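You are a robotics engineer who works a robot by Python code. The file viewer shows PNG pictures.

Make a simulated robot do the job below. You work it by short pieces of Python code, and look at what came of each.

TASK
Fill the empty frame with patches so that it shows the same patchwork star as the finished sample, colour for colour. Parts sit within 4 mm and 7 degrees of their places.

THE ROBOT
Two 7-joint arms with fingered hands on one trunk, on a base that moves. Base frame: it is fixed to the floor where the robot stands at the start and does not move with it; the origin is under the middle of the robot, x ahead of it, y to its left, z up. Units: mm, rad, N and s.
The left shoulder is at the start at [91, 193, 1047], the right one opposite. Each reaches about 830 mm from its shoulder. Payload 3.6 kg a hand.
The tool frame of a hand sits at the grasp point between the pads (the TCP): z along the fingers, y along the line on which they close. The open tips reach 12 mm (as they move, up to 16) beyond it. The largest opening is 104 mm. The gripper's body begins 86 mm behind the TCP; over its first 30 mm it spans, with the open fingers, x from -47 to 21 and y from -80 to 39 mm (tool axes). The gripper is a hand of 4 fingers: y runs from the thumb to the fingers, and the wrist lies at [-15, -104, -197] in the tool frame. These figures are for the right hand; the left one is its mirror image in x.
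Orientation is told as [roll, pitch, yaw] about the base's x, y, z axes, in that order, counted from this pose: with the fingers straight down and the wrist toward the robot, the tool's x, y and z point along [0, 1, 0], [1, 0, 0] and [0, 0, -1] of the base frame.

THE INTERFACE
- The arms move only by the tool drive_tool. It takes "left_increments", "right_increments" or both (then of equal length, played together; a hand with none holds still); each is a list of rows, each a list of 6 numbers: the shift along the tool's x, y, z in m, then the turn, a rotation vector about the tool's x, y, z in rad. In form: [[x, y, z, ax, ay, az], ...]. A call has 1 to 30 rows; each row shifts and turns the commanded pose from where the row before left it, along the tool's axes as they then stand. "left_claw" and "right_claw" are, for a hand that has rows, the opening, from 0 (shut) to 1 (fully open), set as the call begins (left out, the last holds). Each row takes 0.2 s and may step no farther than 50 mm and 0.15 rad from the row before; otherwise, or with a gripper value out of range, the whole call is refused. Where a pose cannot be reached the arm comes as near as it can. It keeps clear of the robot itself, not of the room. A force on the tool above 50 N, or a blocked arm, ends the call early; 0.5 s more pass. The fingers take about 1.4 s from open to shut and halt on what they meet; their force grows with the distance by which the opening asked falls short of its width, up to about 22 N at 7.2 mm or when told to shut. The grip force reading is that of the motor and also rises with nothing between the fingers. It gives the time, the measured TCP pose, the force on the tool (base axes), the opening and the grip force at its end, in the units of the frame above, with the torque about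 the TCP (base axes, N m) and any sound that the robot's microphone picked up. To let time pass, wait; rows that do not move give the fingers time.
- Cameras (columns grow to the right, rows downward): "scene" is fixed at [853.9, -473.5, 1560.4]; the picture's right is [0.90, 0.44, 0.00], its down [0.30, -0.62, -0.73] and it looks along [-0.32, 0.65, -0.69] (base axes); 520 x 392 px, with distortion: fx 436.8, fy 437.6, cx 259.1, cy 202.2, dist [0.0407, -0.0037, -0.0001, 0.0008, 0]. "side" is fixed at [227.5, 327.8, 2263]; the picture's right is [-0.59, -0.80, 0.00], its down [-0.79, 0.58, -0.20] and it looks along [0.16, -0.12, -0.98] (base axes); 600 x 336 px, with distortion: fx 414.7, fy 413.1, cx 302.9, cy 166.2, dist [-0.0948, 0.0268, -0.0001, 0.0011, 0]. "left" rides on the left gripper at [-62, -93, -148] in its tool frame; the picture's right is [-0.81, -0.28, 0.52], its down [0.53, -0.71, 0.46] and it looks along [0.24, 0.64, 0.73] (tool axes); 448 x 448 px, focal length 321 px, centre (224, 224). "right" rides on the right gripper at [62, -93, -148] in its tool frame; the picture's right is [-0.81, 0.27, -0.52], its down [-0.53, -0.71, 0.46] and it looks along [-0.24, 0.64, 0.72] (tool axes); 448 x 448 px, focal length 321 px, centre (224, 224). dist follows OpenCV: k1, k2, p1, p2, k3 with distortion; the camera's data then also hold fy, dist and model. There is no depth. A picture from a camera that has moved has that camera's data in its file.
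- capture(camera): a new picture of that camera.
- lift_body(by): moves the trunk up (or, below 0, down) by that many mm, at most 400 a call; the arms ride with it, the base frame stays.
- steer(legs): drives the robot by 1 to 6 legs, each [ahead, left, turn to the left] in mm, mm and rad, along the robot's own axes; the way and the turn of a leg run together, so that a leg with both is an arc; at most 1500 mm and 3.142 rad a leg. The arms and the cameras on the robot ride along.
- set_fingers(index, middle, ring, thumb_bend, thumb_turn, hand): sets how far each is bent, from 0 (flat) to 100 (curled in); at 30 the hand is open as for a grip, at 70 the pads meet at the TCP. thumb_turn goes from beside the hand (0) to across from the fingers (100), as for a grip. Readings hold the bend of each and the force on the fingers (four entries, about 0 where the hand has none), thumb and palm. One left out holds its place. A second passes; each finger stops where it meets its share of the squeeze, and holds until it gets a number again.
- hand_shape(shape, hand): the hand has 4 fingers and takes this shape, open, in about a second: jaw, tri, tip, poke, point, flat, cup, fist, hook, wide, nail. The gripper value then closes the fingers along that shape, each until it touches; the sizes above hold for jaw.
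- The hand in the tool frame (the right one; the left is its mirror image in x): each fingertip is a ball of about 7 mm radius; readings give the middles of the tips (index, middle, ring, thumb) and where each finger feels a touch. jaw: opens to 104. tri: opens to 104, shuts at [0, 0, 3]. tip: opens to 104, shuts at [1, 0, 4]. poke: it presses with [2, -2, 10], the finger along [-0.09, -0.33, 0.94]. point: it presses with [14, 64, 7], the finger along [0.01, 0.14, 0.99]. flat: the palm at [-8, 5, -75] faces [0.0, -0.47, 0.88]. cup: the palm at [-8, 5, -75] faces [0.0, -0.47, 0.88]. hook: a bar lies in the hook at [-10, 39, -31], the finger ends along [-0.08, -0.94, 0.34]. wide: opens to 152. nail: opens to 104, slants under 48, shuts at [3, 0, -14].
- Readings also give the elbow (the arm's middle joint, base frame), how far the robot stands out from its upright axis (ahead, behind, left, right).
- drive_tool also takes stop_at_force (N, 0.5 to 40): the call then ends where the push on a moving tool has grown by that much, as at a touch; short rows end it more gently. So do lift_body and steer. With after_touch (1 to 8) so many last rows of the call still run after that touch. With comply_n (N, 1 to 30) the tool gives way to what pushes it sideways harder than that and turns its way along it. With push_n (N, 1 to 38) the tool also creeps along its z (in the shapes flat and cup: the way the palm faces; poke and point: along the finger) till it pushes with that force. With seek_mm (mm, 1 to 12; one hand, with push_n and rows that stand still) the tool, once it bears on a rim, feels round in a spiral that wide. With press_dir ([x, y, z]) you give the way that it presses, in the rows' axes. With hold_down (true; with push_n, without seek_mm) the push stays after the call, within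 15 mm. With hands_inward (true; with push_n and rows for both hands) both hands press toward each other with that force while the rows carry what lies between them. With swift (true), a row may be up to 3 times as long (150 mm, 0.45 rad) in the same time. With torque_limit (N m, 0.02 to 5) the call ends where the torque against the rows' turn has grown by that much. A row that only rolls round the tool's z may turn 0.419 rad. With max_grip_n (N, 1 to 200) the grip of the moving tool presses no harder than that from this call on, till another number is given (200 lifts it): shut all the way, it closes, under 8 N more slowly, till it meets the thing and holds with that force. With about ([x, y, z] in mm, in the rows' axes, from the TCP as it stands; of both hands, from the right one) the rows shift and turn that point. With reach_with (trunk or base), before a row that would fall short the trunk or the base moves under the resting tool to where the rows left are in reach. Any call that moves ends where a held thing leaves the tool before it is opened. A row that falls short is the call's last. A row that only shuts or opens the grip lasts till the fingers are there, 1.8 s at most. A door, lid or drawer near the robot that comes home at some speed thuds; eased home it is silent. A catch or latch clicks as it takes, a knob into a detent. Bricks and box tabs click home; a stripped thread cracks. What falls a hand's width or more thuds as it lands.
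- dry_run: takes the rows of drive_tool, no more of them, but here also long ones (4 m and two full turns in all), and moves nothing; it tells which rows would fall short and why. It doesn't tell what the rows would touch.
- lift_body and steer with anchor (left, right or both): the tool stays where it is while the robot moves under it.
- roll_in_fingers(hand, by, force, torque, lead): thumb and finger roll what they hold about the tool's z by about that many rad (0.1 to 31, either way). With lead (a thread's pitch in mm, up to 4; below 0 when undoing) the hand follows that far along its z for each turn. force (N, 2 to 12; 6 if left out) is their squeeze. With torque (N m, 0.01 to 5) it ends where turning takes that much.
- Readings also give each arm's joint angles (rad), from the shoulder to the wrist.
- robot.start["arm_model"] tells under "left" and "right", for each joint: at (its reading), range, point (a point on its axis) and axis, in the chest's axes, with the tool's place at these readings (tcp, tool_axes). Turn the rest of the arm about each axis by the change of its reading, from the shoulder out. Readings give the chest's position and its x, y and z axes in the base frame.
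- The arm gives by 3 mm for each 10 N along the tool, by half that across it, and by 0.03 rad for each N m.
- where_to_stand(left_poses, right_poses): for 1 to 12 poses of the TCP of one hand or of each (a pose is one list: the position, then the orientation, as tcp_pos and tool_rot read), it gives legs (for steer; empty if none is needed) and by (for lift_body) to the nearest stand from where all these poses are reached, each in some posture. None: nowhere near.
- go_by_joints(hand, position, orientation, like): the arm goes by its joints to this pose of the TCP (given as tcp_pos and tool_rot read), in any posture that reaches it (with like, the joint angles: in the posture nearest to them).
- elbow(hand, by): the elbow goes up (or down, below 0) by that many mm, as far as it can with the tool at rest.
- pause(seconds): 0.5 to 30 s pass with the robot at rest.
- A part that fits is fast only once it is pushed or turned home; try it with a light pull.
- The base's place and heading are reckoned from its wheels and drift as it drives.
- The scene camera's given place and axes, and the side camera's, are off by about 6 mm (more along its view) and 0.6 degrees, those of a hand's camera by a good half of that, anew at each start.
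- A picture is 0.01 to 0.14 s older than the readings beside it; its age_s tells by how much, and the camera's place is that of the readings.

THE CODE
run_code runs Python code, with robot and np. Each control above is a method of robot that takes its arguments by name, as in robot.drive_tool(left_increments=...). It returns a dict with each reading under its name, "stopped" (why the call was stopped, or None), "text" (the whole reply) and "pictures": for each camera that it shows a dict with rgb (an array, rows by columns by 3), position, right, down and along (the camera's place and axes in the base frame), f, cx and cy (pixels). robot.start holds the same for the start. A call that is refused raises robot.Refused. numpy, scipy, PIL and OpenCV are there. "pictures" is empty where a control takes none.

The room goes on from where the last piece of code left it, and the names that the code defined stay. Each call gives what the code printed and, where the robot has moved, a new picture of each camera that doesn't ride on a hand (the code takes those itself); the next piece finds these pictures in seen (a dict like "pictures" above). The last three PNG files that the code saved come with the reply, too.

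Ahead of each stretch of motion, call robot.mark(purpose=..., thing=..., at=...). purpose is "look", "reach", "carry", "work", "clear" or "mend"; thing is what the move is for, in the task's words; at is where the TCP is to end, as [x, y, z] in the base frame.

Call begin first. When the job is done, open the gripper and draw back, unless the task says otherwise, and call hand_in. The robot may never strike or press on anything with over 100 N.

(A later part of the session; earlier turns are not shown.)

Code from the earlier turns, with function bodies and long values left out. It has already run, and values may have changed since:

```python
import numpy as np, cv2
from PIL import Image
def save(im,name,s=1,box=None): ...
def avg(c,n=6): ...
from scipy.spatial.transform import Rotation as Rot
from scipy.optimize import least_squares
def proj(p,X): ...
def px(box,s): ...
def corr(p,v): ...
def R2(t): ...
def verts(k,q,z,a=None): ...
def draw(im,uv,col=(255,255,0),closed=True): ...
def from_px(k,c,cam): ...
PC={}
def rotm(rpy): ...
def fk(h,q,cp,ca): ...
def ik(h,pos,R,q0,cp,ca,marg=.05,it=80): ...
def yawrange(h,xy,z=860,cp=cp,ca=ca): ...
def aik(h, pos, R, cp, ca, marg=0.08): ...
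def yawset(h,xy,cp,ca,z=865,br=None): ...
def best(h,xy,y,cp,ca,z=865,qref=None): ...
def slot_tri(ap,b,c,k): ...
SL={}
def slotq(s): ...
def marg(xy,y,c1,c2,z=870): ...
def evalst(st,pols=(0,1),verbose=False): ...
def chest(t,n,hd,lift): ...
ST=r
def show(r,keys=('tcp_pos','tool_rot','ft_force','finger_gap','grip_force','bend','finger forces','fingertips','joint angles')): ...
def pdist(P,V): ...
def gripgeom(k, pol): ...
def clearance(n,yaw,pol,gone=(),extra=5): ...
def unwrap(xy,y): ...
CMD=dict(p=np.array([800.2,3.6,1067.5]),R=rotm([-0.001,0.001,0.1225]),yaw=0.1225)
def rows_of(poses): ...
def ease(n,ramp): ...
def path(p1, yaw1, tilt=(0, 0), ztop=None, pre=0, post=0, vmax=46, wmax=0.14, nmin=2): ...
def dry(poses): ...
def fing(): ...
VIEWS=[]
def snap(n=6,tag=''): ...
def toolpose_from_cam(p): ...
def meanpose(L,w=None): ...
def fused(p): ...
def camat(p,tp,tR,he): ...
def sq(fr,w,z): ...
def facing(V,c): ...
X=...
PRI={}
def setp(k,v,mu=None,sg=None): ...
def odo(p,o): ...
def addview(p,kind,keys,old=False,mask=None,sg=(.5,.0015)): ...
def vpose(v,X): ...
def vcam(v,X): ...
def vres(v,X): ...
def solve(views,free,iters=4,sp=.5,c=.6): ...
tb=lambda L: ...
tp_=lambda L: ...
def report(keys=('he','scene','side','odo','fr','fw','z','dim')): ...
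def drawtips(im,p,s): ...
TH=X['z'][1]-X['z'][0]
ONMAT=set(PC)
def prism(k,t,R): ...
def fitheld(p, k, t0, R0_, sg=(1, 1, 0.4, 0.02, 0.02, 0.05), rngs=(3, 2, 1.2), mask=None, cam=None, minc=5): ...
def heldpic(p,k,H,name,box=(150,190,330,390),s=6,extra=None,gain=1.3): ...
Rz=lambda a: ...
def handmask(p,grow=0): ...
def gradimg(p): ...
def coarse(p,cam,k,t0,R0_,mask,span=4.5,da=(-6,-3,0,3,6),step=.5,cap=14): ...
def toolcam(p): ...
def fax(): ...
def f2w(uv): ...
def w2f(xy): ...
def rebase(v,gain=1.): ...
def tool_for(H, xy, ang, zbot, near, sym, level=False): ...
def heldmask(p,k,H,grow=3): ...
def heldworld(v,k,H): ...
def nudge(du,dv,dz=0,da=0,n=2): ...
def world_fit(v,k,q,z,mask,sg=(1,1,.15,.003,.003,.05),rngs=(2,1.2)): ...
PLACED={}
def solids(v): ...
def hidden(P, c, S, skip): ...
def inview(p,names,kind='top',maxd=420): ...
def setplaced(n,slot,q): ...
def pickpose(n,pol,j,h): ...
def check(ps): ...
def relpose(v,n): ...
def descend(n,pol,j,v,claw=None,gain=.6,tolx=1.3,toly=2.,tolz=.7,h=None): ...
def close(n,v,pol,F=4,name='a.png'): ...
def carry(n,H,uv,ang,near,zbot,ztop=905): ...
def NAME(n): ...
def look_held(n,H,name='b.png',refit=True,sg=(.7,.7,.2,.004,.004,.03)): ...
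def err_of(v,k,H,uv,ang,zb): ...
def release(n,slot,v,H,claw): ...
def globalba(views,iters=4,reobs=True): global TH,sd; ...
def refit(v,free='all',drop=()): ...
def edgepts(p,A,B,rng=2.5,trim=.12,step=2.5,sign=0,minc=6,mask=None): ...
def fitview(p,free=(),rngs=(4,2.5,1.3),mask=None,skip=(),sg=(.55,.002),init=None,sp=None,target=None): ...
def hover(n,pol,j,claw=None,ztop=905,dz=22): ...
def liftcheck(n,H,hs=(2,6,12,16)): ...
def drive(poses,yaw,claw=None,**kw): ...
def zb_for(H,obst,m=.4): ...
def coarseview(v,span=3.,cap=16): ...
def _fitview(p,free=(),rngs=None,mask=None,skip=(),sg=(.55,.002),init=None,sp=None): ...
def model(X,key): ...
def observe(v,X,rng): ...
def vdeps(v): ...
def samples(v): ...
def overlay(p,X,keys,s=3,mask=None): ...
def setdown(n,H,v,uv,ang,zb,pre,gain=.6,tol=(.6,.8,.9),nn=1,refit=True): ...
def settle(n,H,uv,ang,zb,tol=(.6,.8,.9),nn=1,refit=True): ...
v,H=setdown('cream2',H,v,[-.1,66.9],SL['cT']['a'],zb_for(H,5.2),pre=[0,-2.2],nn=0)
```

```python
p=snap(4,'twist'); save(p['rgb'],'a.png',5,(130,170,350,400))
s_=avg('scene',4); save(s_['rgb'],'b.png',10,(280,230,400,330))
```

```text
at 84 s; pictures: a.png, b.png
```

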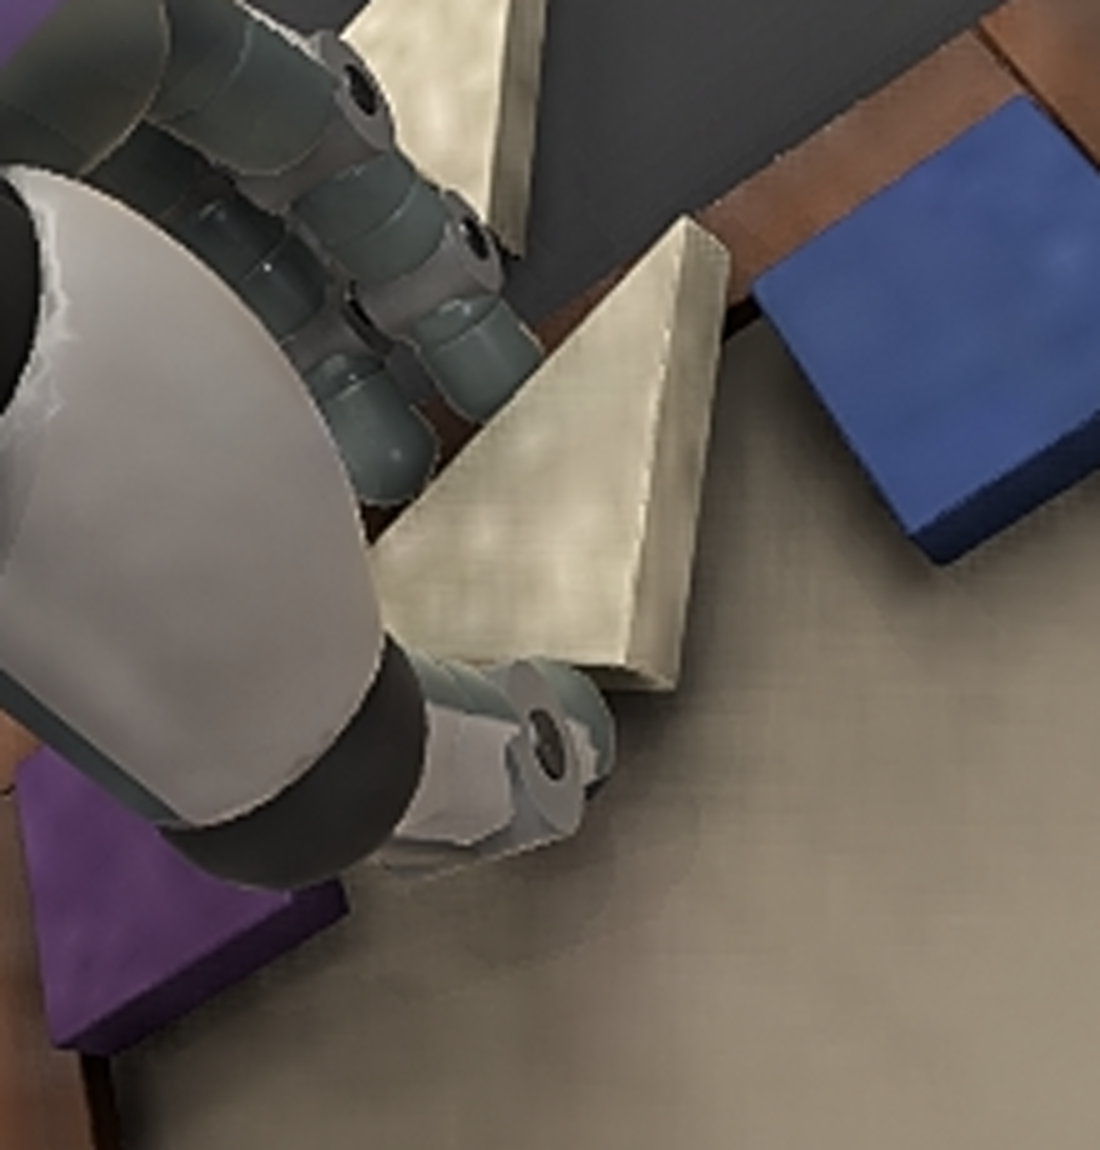

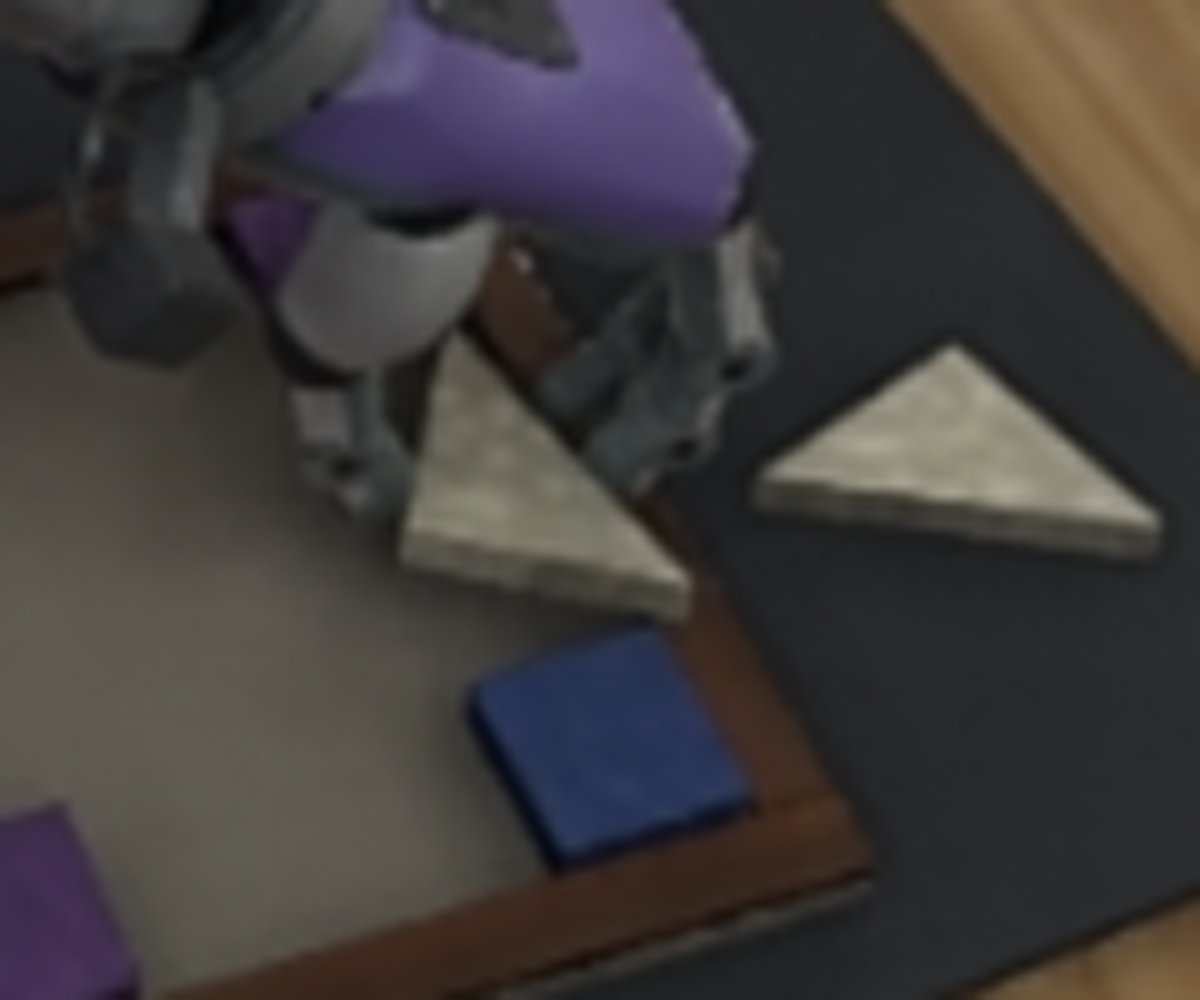

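```python
B5=px((130,170),5)
def fitpts(p,k,H,pts,sg=(8,8,2,.15,.15,.5)):
    cam=toolcam(p); sg=np.array(sg)
    P_=lambda x:(H[0]+x[:3],Rot.from_rotvec(x[3:]).as_matrix()@H[1])
    s=least_squares(lambda x:np.r_[np.concatenate([proj(cam,prism(k,*P_(x))[lv][i])-u for lv,i,u in pts])/.5,x/sg],np.zeros(6),x_scale=sg); return P_(s.x)
H3=fitpts(p,'T',H,[(0,0,B5(622,666)),(1,0,B5(678,690)),(0,1,B5(686,212)),(1,1,B5(731,256))])
H3=fitheld(p,'T',*H3,sg=(1,1,1,.05,.05,.03),rngs=(2,1.2),minc=3)
v=fitview(p,mask=heldmask(p,'T',H3)); t,R=heldworld(v,'T',H3); print(H3[0],w2f(prism('T',t,R)[1]))
heldpic(p,'T',H3,'a.png',box=(130,170,350,400),s=5)
def scenepic(s_,polys,name,box=(230,225,385,360),s=8):
    c=odo(corr(s_,X['scene']),X['odo']); im=cv2.resize(np.clip(s_['rgb']*1.5,0,255).astype(np.uint8),None,fx=s,fy=s,interpolation=cv2.INTER_CUBIC)
    for V,col in polys: draw(im,(proj(c,V)+.5)*s-.5,col)
    Image.fromarray(im[box[1]*s:box[3]*s,box[0]*s:box[2]*s]).save(name)
scenepic(s_,[(prism('T',t,R)[0],(255,255,0)),(prism('T',t,R)[1],(0,255,255)),(model(X,('in',)),(255,0,0))]+[(model(X,('ptop',m)),(255,0,255)) for m in PLACED],'b.png')
```

```text
held n [(0, 0, 38), (1, 0, 37), (0, 1, 23), (0, 2, 2)] med 0.15 shift [0.09 0.35 0.29] deg [-0.94  0.47  0.27] sd [0.18 0.51 0.75] [0.74 0.63 0.5 ]
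view 55 (array([ 0.3 , -0.  ,  0.33]), 13.6) n 339 med 0.16 p80 0.34 dev [-0.04 -0.28  0.7 ] [-3.7 -0.6  1.3] sd [0.07 0.05 0.08] vs cmd [1.1  0.86 1.28] [ 1. -2. -1.]
held: uv [ 4.94 65.66] ang -168.82 underside over floor [6.14 7.2  0.81] tcp over floor 19.58
[-5.61  2.12  3.94] [[  9.89  40.32]
 [ 40.36  85.91]
 [-35.44  70.74]]
at 84 s; pictures: a.png, b.png
```

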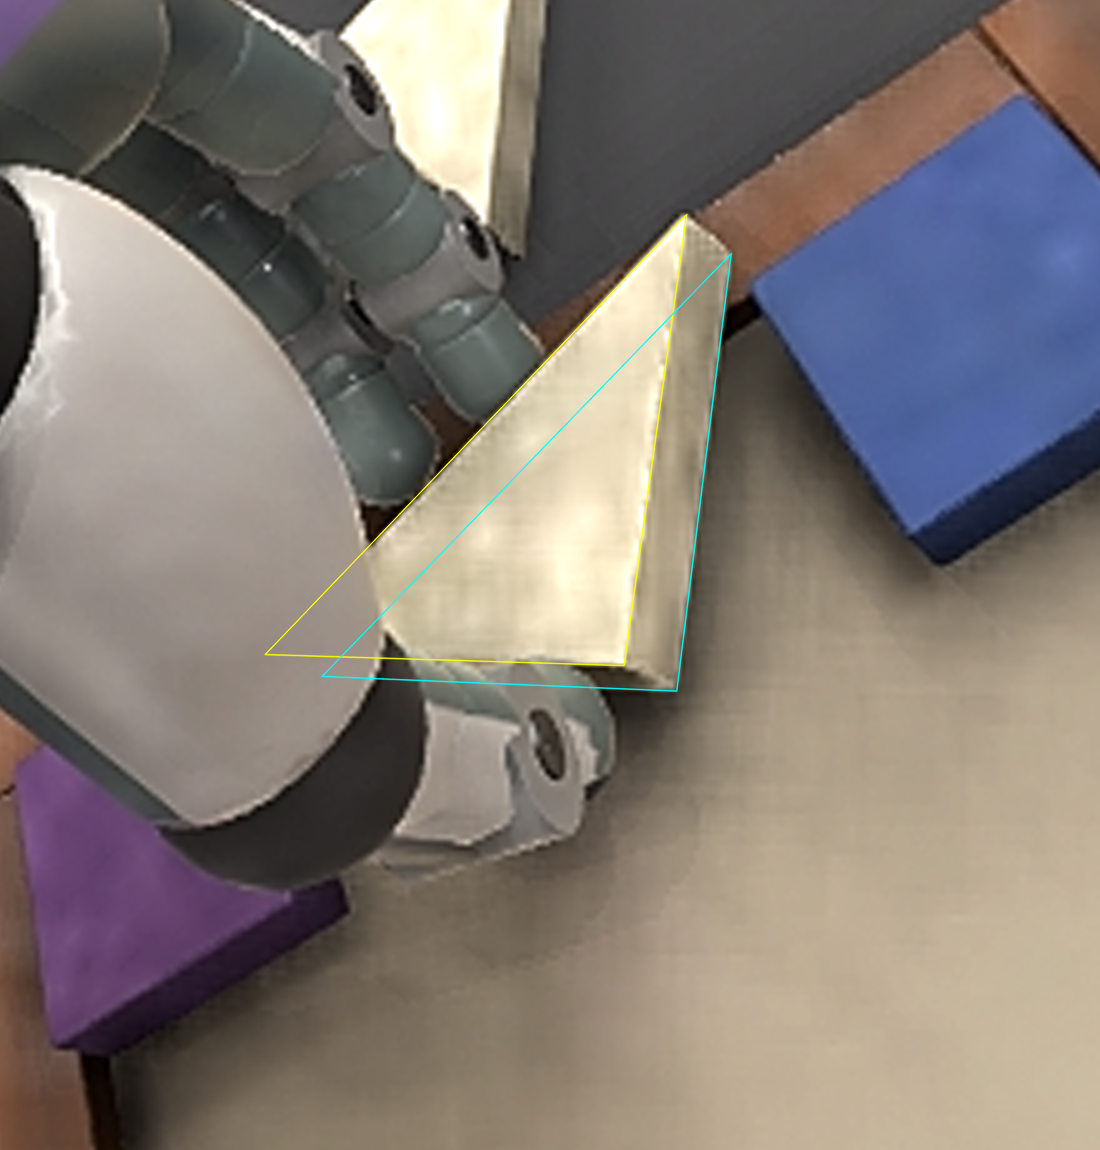

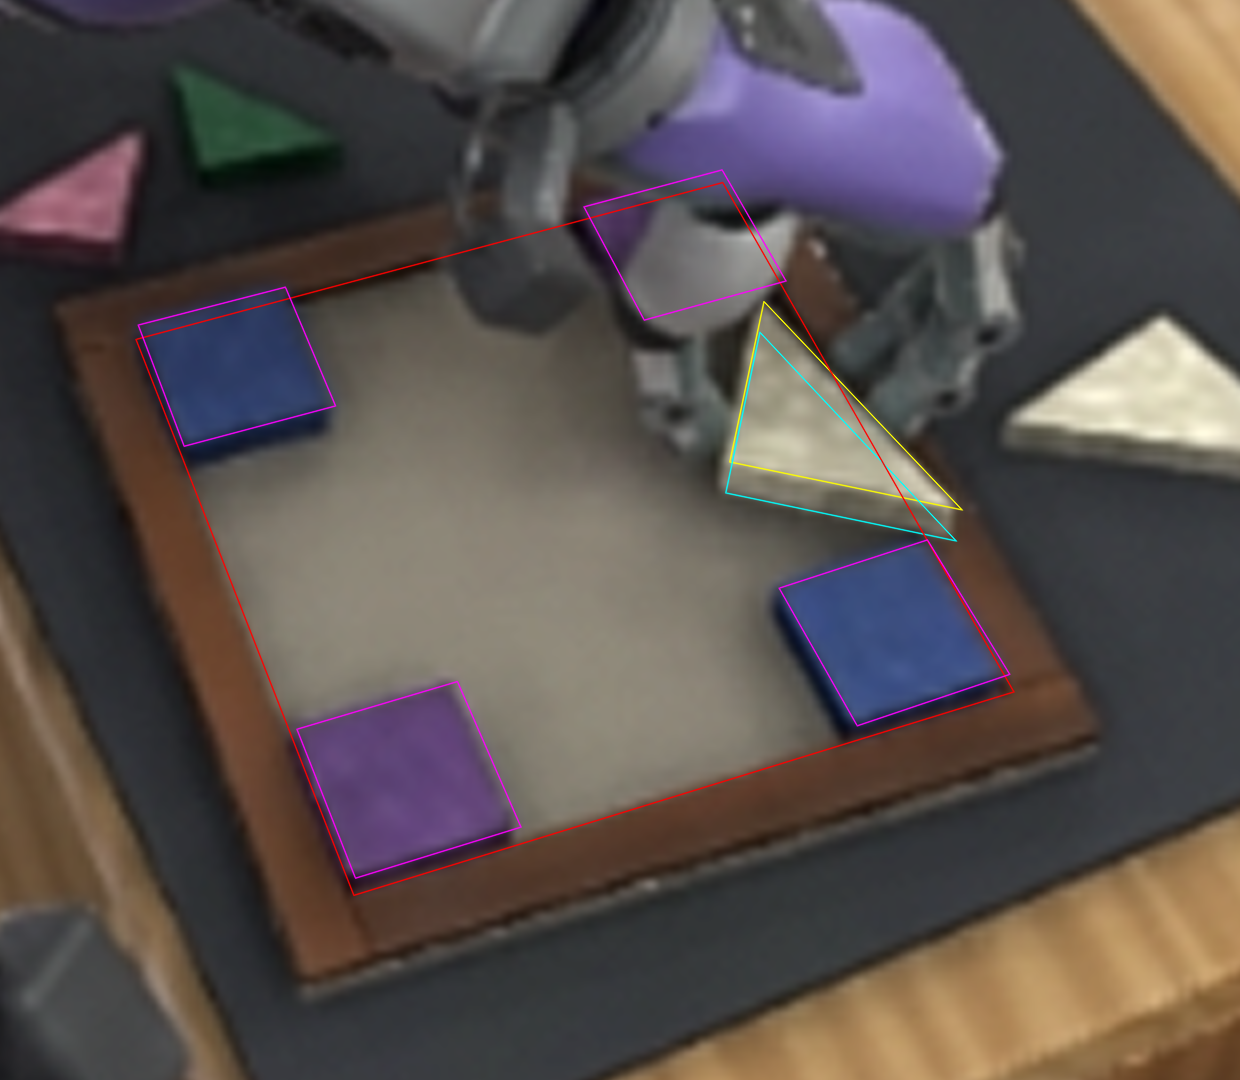

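```python
robot.mark(purpose='mend',thing='cream triangle patch',at=[738,48,873])
rebase(v,.6)
def swing(c0,c1,da,n=6,dz=0):
    # turn by da about the point c0 (world xy) while that point moves to c1
    p0=CMD['p'].copy(); R0_=CMD['R'].copy(); ps=[]
    for s in ease(n,2): ps.append((np.r_[c0+(c1-c0)*s+R2(da*s)@(p0[:2]-c0),p0[2]+dz*s],Rz(da*s)@R0_))
    return drive(ps,CMD['yaw']+da)
swing(t[:2],f2w([0,65.3]),np.radians(-11.2),n=7); fing()
p=snap(4,'swing'); v=fitview(p,mask=heldmask(p,'T',H3,8))
heldpic(p,'T',H3,'a.png',box=(130,170,350,400),s=5)
```

```text
t 85.5 cmd [739.22  49.58 873.36] off [-0.92  1.92 -0.86] mrad [ 4. -3. -2.] F [0.3, -0.9, 1.5] gap 27.5 grip 2.9
[[-8.6, 20.9, 3.9], [9.5, 18.2, 3.5], [25.1, -6.2, -61.3], [-0.2, -24.1, 3.1]] [3.0, 0.3, 0.1, 0.0, 2.2, 0.0] [0.494, 0.456, -0.363, 1.902, 0.03, -1.475, 0.841] [('left_touch', [[-10.0, 17.7, 7.2], [9.1, 12.2, 3.2], None, [-3.7, -18.4, 2.6]])]
view 56 (array([ 0.6, -0. , -1. ]), 13.4) n 356 med 0.24 p80 0.63 dev [ 0.62  0.21 -1.11] [-4.3  0.1  3.7] sd [0.07 0.05 0.07] vs cmd [ 0.16  1.54 -1.23] [-1. -4.  2.]
at 86 s; pictures: scene, side, a.png
```

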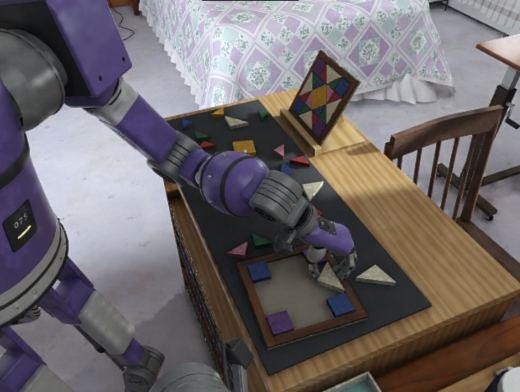

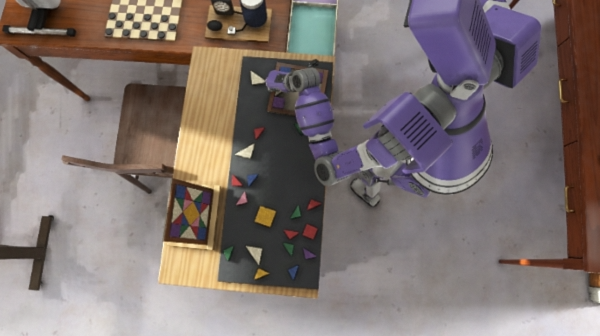

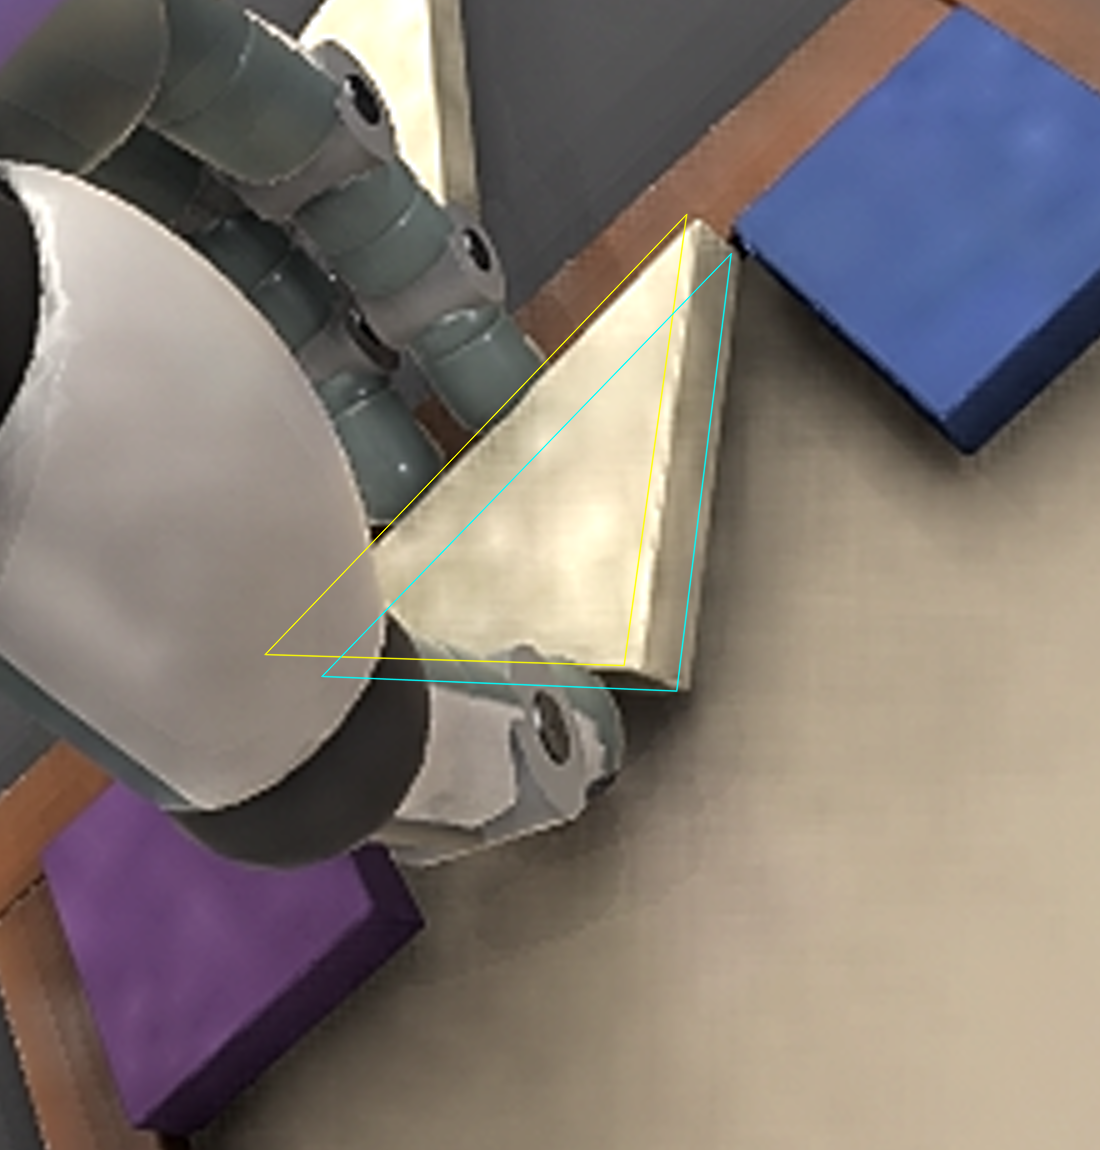

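```python
H4=fitpts(p,'T',H3,[(0,0,B5(642,668)),(1,0,B5(692,692)),(0,1,B5(698,217)),(1,1,B5(742,258))],sg=(3,3,1,.03,.03,.1))
H4=fitheld(p,'T',*H4,sg=(1,1,.5,.03,.03,.03),rngs=(2,1.2),minc=3)
t,R=heldworld(v,'T',H4); print(H4[0],w2f(prism('T',t,R)[1]))
im=overlay(vcam(v,X),X,v['keys']); draw(im,(proj(toolcam(p),prism('T',*H4)[0])+.5)*3-.5,(255,0,0)); Image.fromarray(im).save('a.png')
s_=avg('scene',4)
scenepic(s_,[(prism('T',t,R)[0],(255,255,0)),(prism('T',t,R)[1],(0,255,255)),(model(X,('in',)),(255,0,0))]+[(model(X,('ptop',m)),(255,0,255)) for m in PLACED],'b.png')
```

```text
held n [(0, 0, 38), (1, 0, 37), (0, 1, 21), (0, 2, 2)] med 0.12 shift [ 0.25  0.35 -0.08] deg [-1.92  1.05  0.73] sd [0.12 0.31 0.45] [0.6  0.5  0.38]
held: uv [ 0.33 64.85] ang -179.83 underside over floor [ 3.    4.71 -0.02] tcp over floor 17.84
[-6.61  1.39  4.34] [[  0.39  39.  ]
 [ 39.01  77.91]
 [-38.41  77.65]]
at 86 s; pictures: a.png, b.png
```

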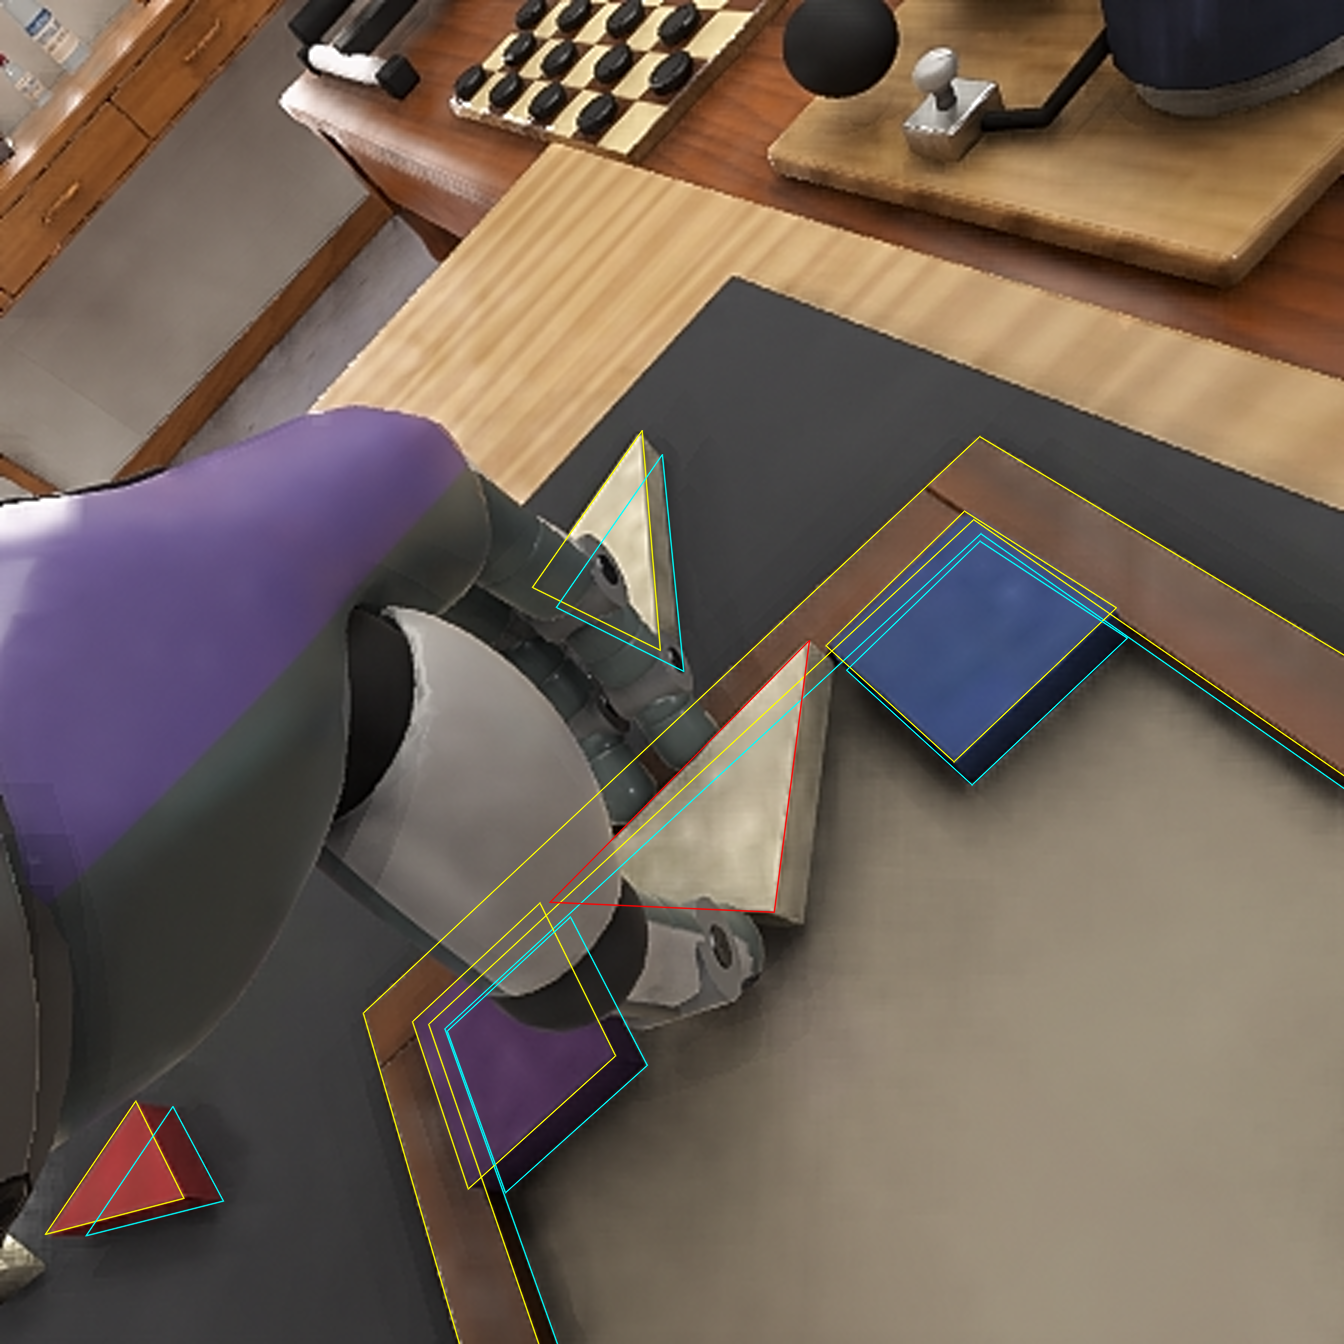

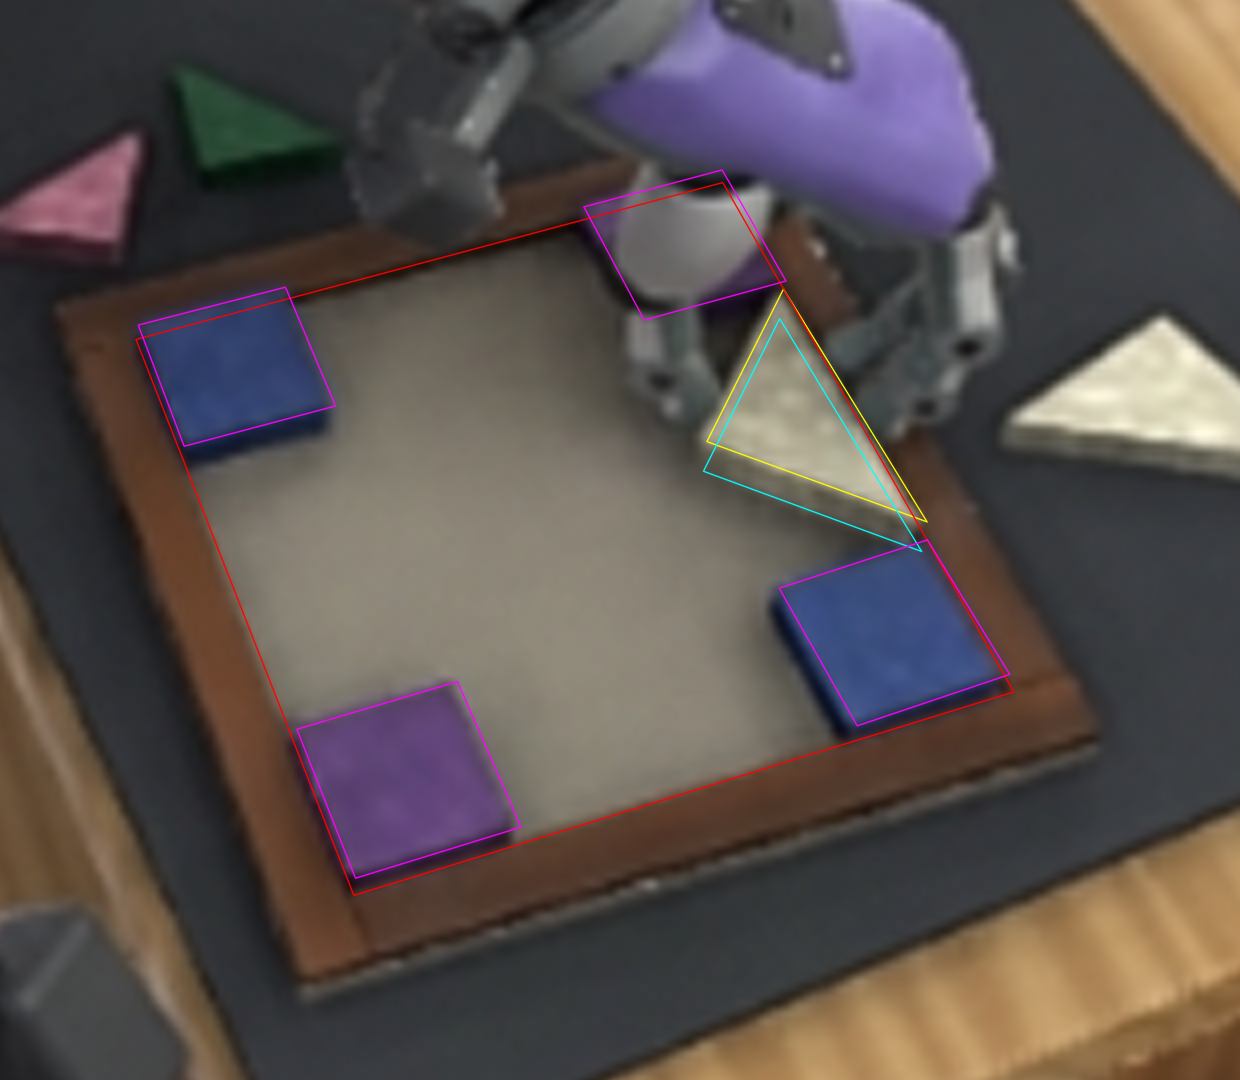

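```python
H=H4
nudge(-.3,1.6,.2); fing()
v,H=look_held('cream2',H,sg=(1,1,.5,.03,.03,.03)); t,R=heldworld(v,'T',H); print(w2f(prism('T',t,R)[1]))
```

```text
t 86.1 cmd [740.16  50.91 873.56] off [-1.16  1.19 -1.46] mrad [ 3. -2. -0.] F [-0.7, -0.6, 0.2] gap 28.2 grip 2.7
[[-8.6, 20.9, 3.9], [9.5, 18.2, 3.5], [25.1, -6.2, -61.3], [0.1, -23.3, 3.0]] [2.4, 0.5, 0.0, 0.0, 2.2, 0.1] [0.492, 0.457, -0.361, 1.904, 0.031, -1.475, 0.841] [('left_touch', [[-10.4, 16.1, 5.7], [7.4, 11.8, 4.3], None, [-2.8, -17.8, 2.7]])]
view 57 (array([-0.3 , -0.  ,  0.33]), 13.5) n 394 med 0.26 p80 0.56 dev [-0.31  0.23  0.25] [-2.4  1.   4.3] sd [0.07 0.05 0.07] vs cmd [-1.1   1.01 -1.45] [-1. -1.  3.]
held n [(0, 0, 38), (1, 0, 37), (0, 1, 21), (0, 2, 1)] med 0.13 shift [0.1  0.12 0.05] deg [ 0.2  -0.24  0.49] sd [0.13 0.32 0.45] [0.67 0.52 0.43]
held: uv [-0.54 65.25] ang -180.24 underside over floor [ 3.07  4.61 -0.24] tcp over floor 17.81
held: uv [-0.54 65.25] ang -180.24 underside over floor [ 3.07  4.61 -0.24] tcp over floor 17.81
[[ -0.67  39.4 ]
 [ 38.23  78.04]
 [-39.19  78.31]]
at 86 s; pictures: scene, side, b.png
```

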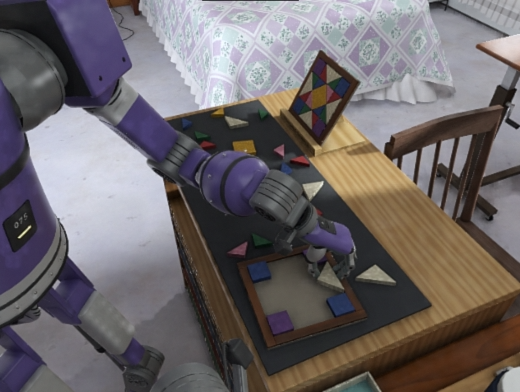

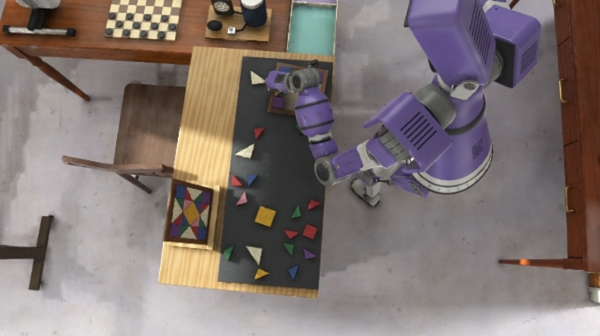

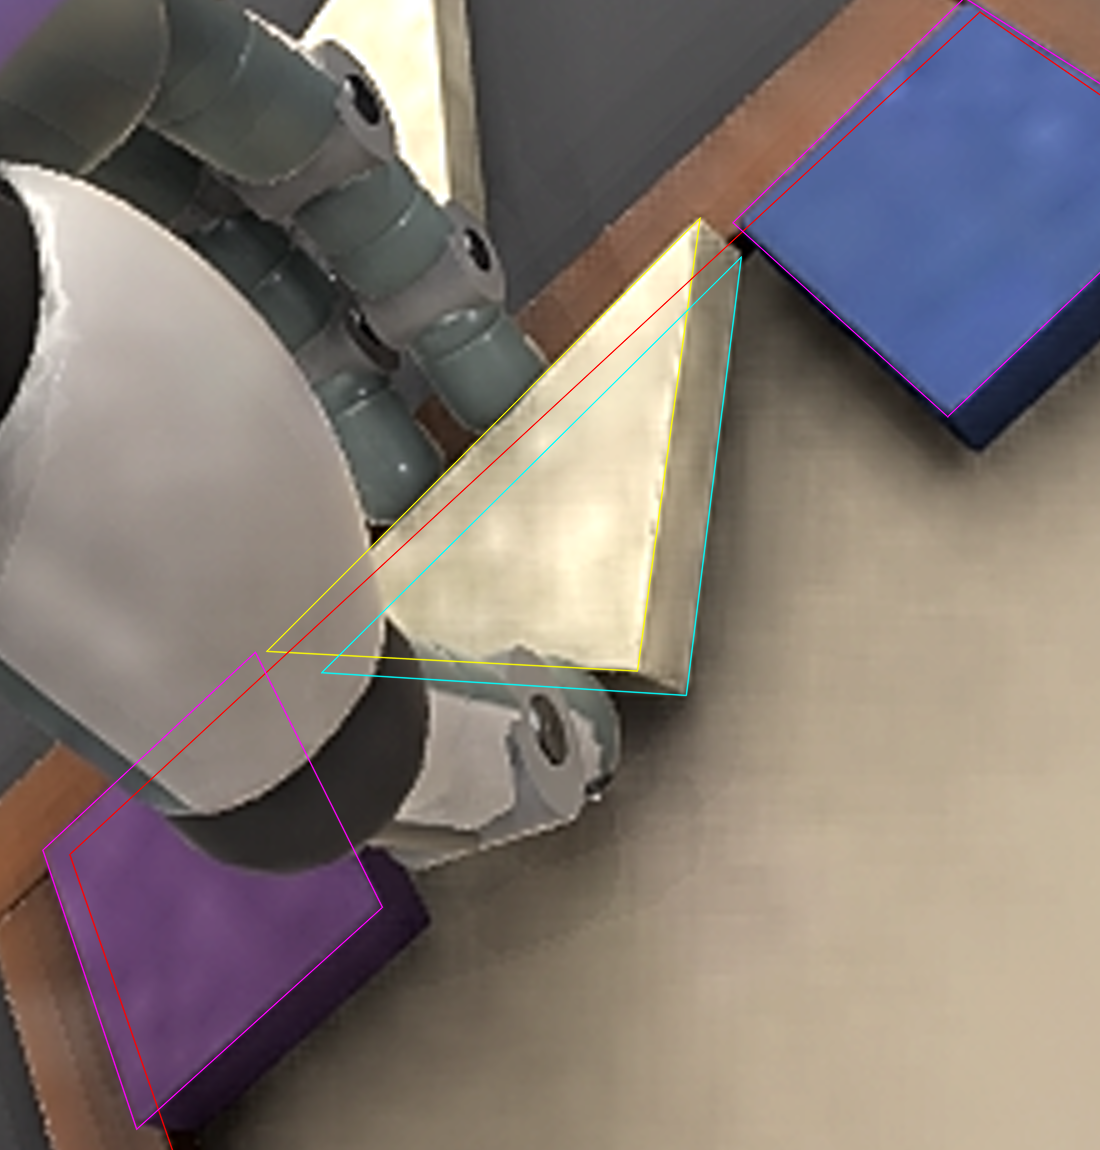

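```python
def look_held(n,H,name='b.png',refit=True,sg=(.7,.7,.2,.004,.004,.03)):
    k=PC[n]['k']; p=snap(6,'carry '+n); v=fitview(p,mask=heldmask(p,k,H),skip=tuple(ONMAT),sg=(.7,.0025))
    if refit: H=fitheld(p,k,*H,sg=sg,rngs=(1.5,1.2),minc=3)
    heldworld(v,k,H); c=vcam(v,X)
    heldpic(p,k,H,name,box=(130,170,350,400),s=5,extra=[(c,model(X,('in',)),(255,0,0))]+[(c,model(X,('ptop',m)),(255,0,255)) for m in PLACED]); return v,H
v,_=look_held('cream2',H,refit=False); e=err_of(v,'T',H,[-.1,66.8],SL['cT']['a'],2); print(e)
nudge(e[0]*.7,e[1]*.8,.2); fing()
v,H=look_held('cream2',H,sg=(1,1,.5,.03,.03,.03)); t,R=heldworld(v,'T',H); print(w2f(prism('T',t,R)[1]))
```

```text
view 58 (array([-0.3 ,  0.3 ,  0.33]), 13.2) n 299 med 0.17 p80 0.41 dev [-0.53  0.33  0.32] [-3.6 -2.3  4.9] sd [0.08 0.06 0.08] vs cmd [-1.32  1.11 -1.38] [-2. -5.  4.]
held: uv [-0.72 65.2 ] ang -180.21 underside over floor [ 3.12  4.84 -0.25] tcp over floor 17.88
[ 0.83  1.53 -0.56  0.21]
t 86.7 cmd [741.45  51.34 873.76] off [-1.75  1.86 -1.66] mrad [ 3. -2. -0.] F [-0.3, 0.5, -0.3] gap 28.2 grip 3.3
[[-8.6, 20.9, 3.9], [9.5, 18.2, 3.5], [25.1, -6.2, -61.3], [0.1, -23.3, 3.0]] [2.5, 0.4, 0.1, 0.0, 2.3, 0.0] [0.497, 0.456, -0.36, 1.897, 0.033, -1.473, 0.84] [('left_touch', [[-9.8, 16.6, 5.3], [8.1, 11.7, 4.1], None, [-2.6, -18.4, 2.6]])]
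view 59 (array([ 0.9 , -0.  ,  0.33]), 13.1) n 301 med 0.16 p80 0.45 dev [0.61 0.36 0.21] [-3.7 -2.6  5. ] sd [0.08 0.06 0.08] vs cmd [-1.01  1.83 -1.57] [-2. -5.  4.]
held n [(0, 0, 38), (1, 0, 37), (0, 1, 21), (0, 2, 1)] med 0.12 shift [0.06 0.04 0.09] deg [ 0.1   0.01 -0.03] sd [0.13 0.32 0.45] [0.67 0.52 0.43]
held: uv [-0.49 67.18] ang -180.16 underside over floor [ 3.09  4.74 -0.33] tcp over floor 17.9
held: uv [-0.49 67.18] ang -180.16 underside over floor [ 3.09  4.74 -0.33] tcp over floor 17.9
[[ -0.58  41.33]
 [ 38.26  80.03]
 [-39.14  80.19]]
at 87 s; pictures: scene, side, b.png
```

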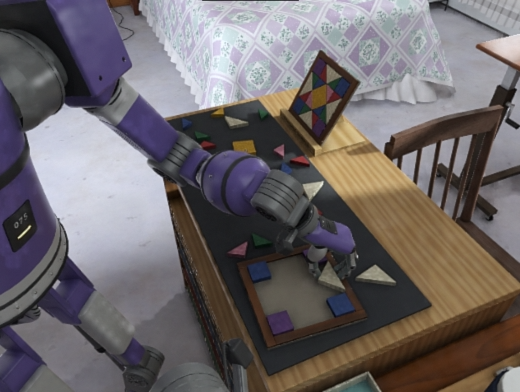

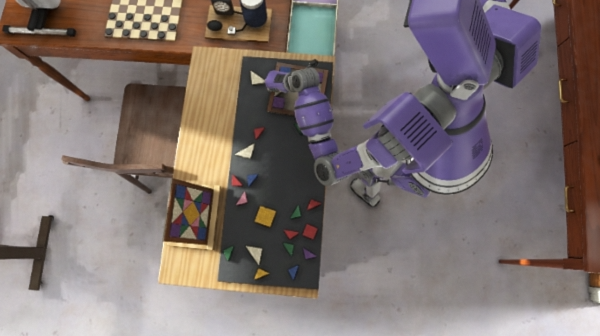

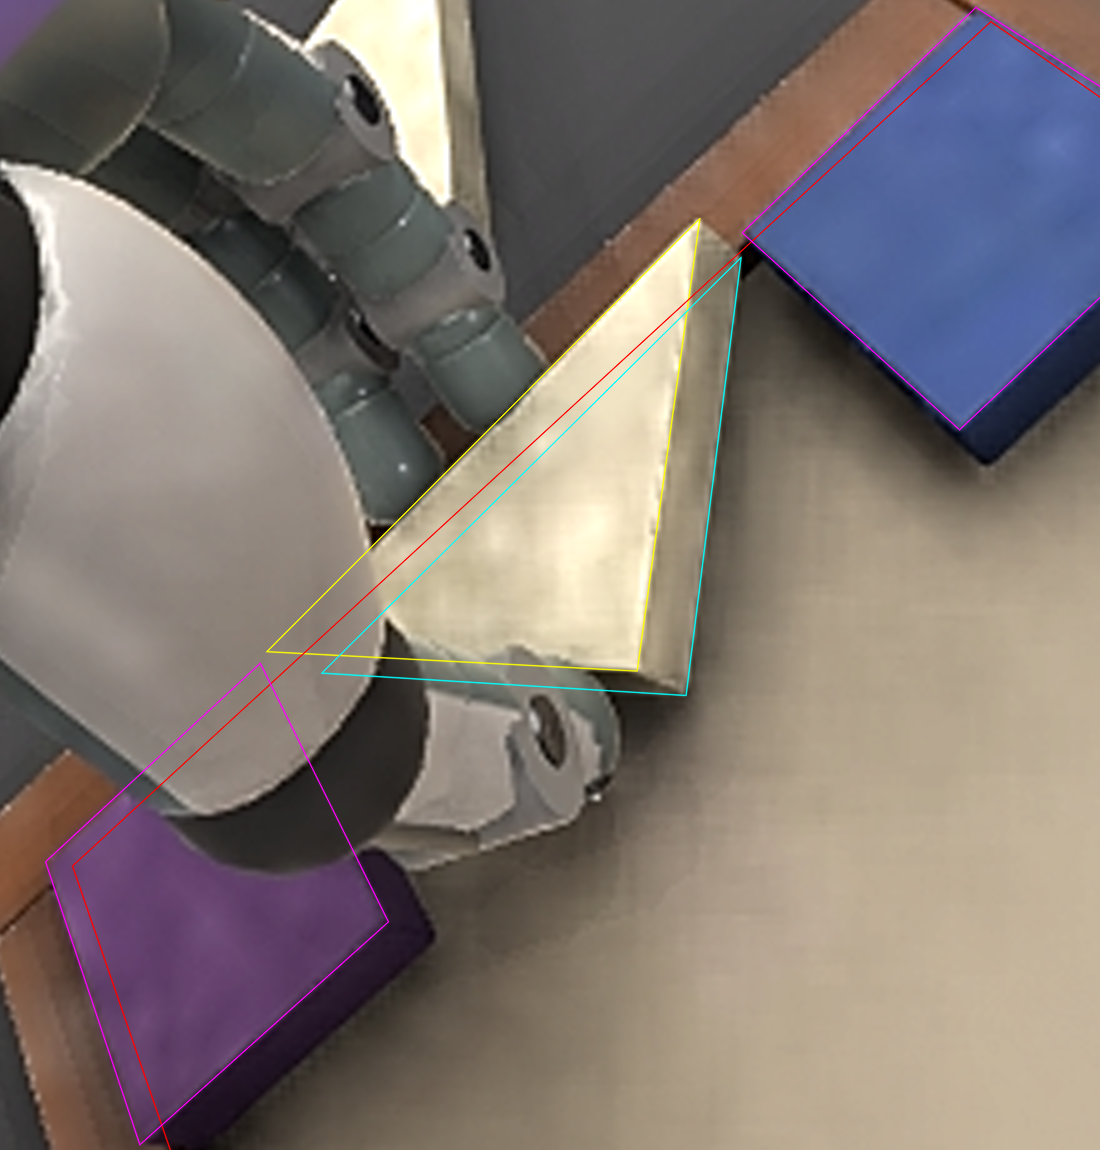

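```python
def release(n,slot,v,H,claw):
    k=PC[n]['k']; tp,tR=vpose(v,X); t=tp+tR@H[0]; R=tR@H[1]; t=t-R[:,2]*TH*.7; q=np.r_[t[:2],np.arctan2(R[1,0]-R[0,1],R[0,0]+R[1,1])]
    robot.mark(purpose='clear',thing=NAME(n),at=[float(a) for a in CMD['p']+[0,0,25]])
    drive([(CMD['p'],CMD['R'])],CMD['yaw'],claw=claw); setplaced(n,slot,q); PRI['q_'+n][1][:]=[1.5,1.5,.05]
    p=snap(6,'released '+n); v=fitview(p,free=['q_'+n],skip=tuple(ONMAT),sg=(.7,.0025)); q=X['q_'+n]; rebase(v,.8); PRI['q_'+n][0][:]=q; PRI['q_'+n][1][:]=[.7,.7,.02]
    print('PLACED',n,slot,w2f(q),'off',w2f(q)-SL[slot]['uv'],round((np.degrees(q[2]-X['fr'][2]-SL[slot]['a'])+45)%90-45,1),v['sd']['q_'+n],ST['left_finger forces']); c=vcam(v,X)
    heldpic(p,k,None,'c.png',box=(130,170,350,400),s=5,extra=[(c,model(X,('in',)),(255,0,0))]+[(c,model(X,('ptop',m)),(255,0,255)) for m in PLACED]); return v
v=release('cream2','cT',v,H,0.47)
```

```text
t 88.1 cmd [741.45  51.34 873.76] off [-1.65  1.66 -1.66] mrad [ 3. -2. -0.] F [0.6, 0.8, 1.6] gap 49.0 grip 0.0
view 60 (array([1.2 , 0.3 , 0.33]), 11.7) n 377 med 0.21 p80 0.54 dev [0.61 0.35 0.2 ] [-3.6 -2.7  5.1] sd [0.08 0.06 0.08] vs cmd [-0.92  1.66 -1.57] [-2. -5.  4.]
PLACED cream2 cT [-1.26 65.81] off [-1.26 -0.86] -0.3 [0.14 0.11 0.01] [0.3, 0.1, 0.0, 0.1, 0.0, 0.0]
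at 88 s; pictures: scene, side, c.png
```

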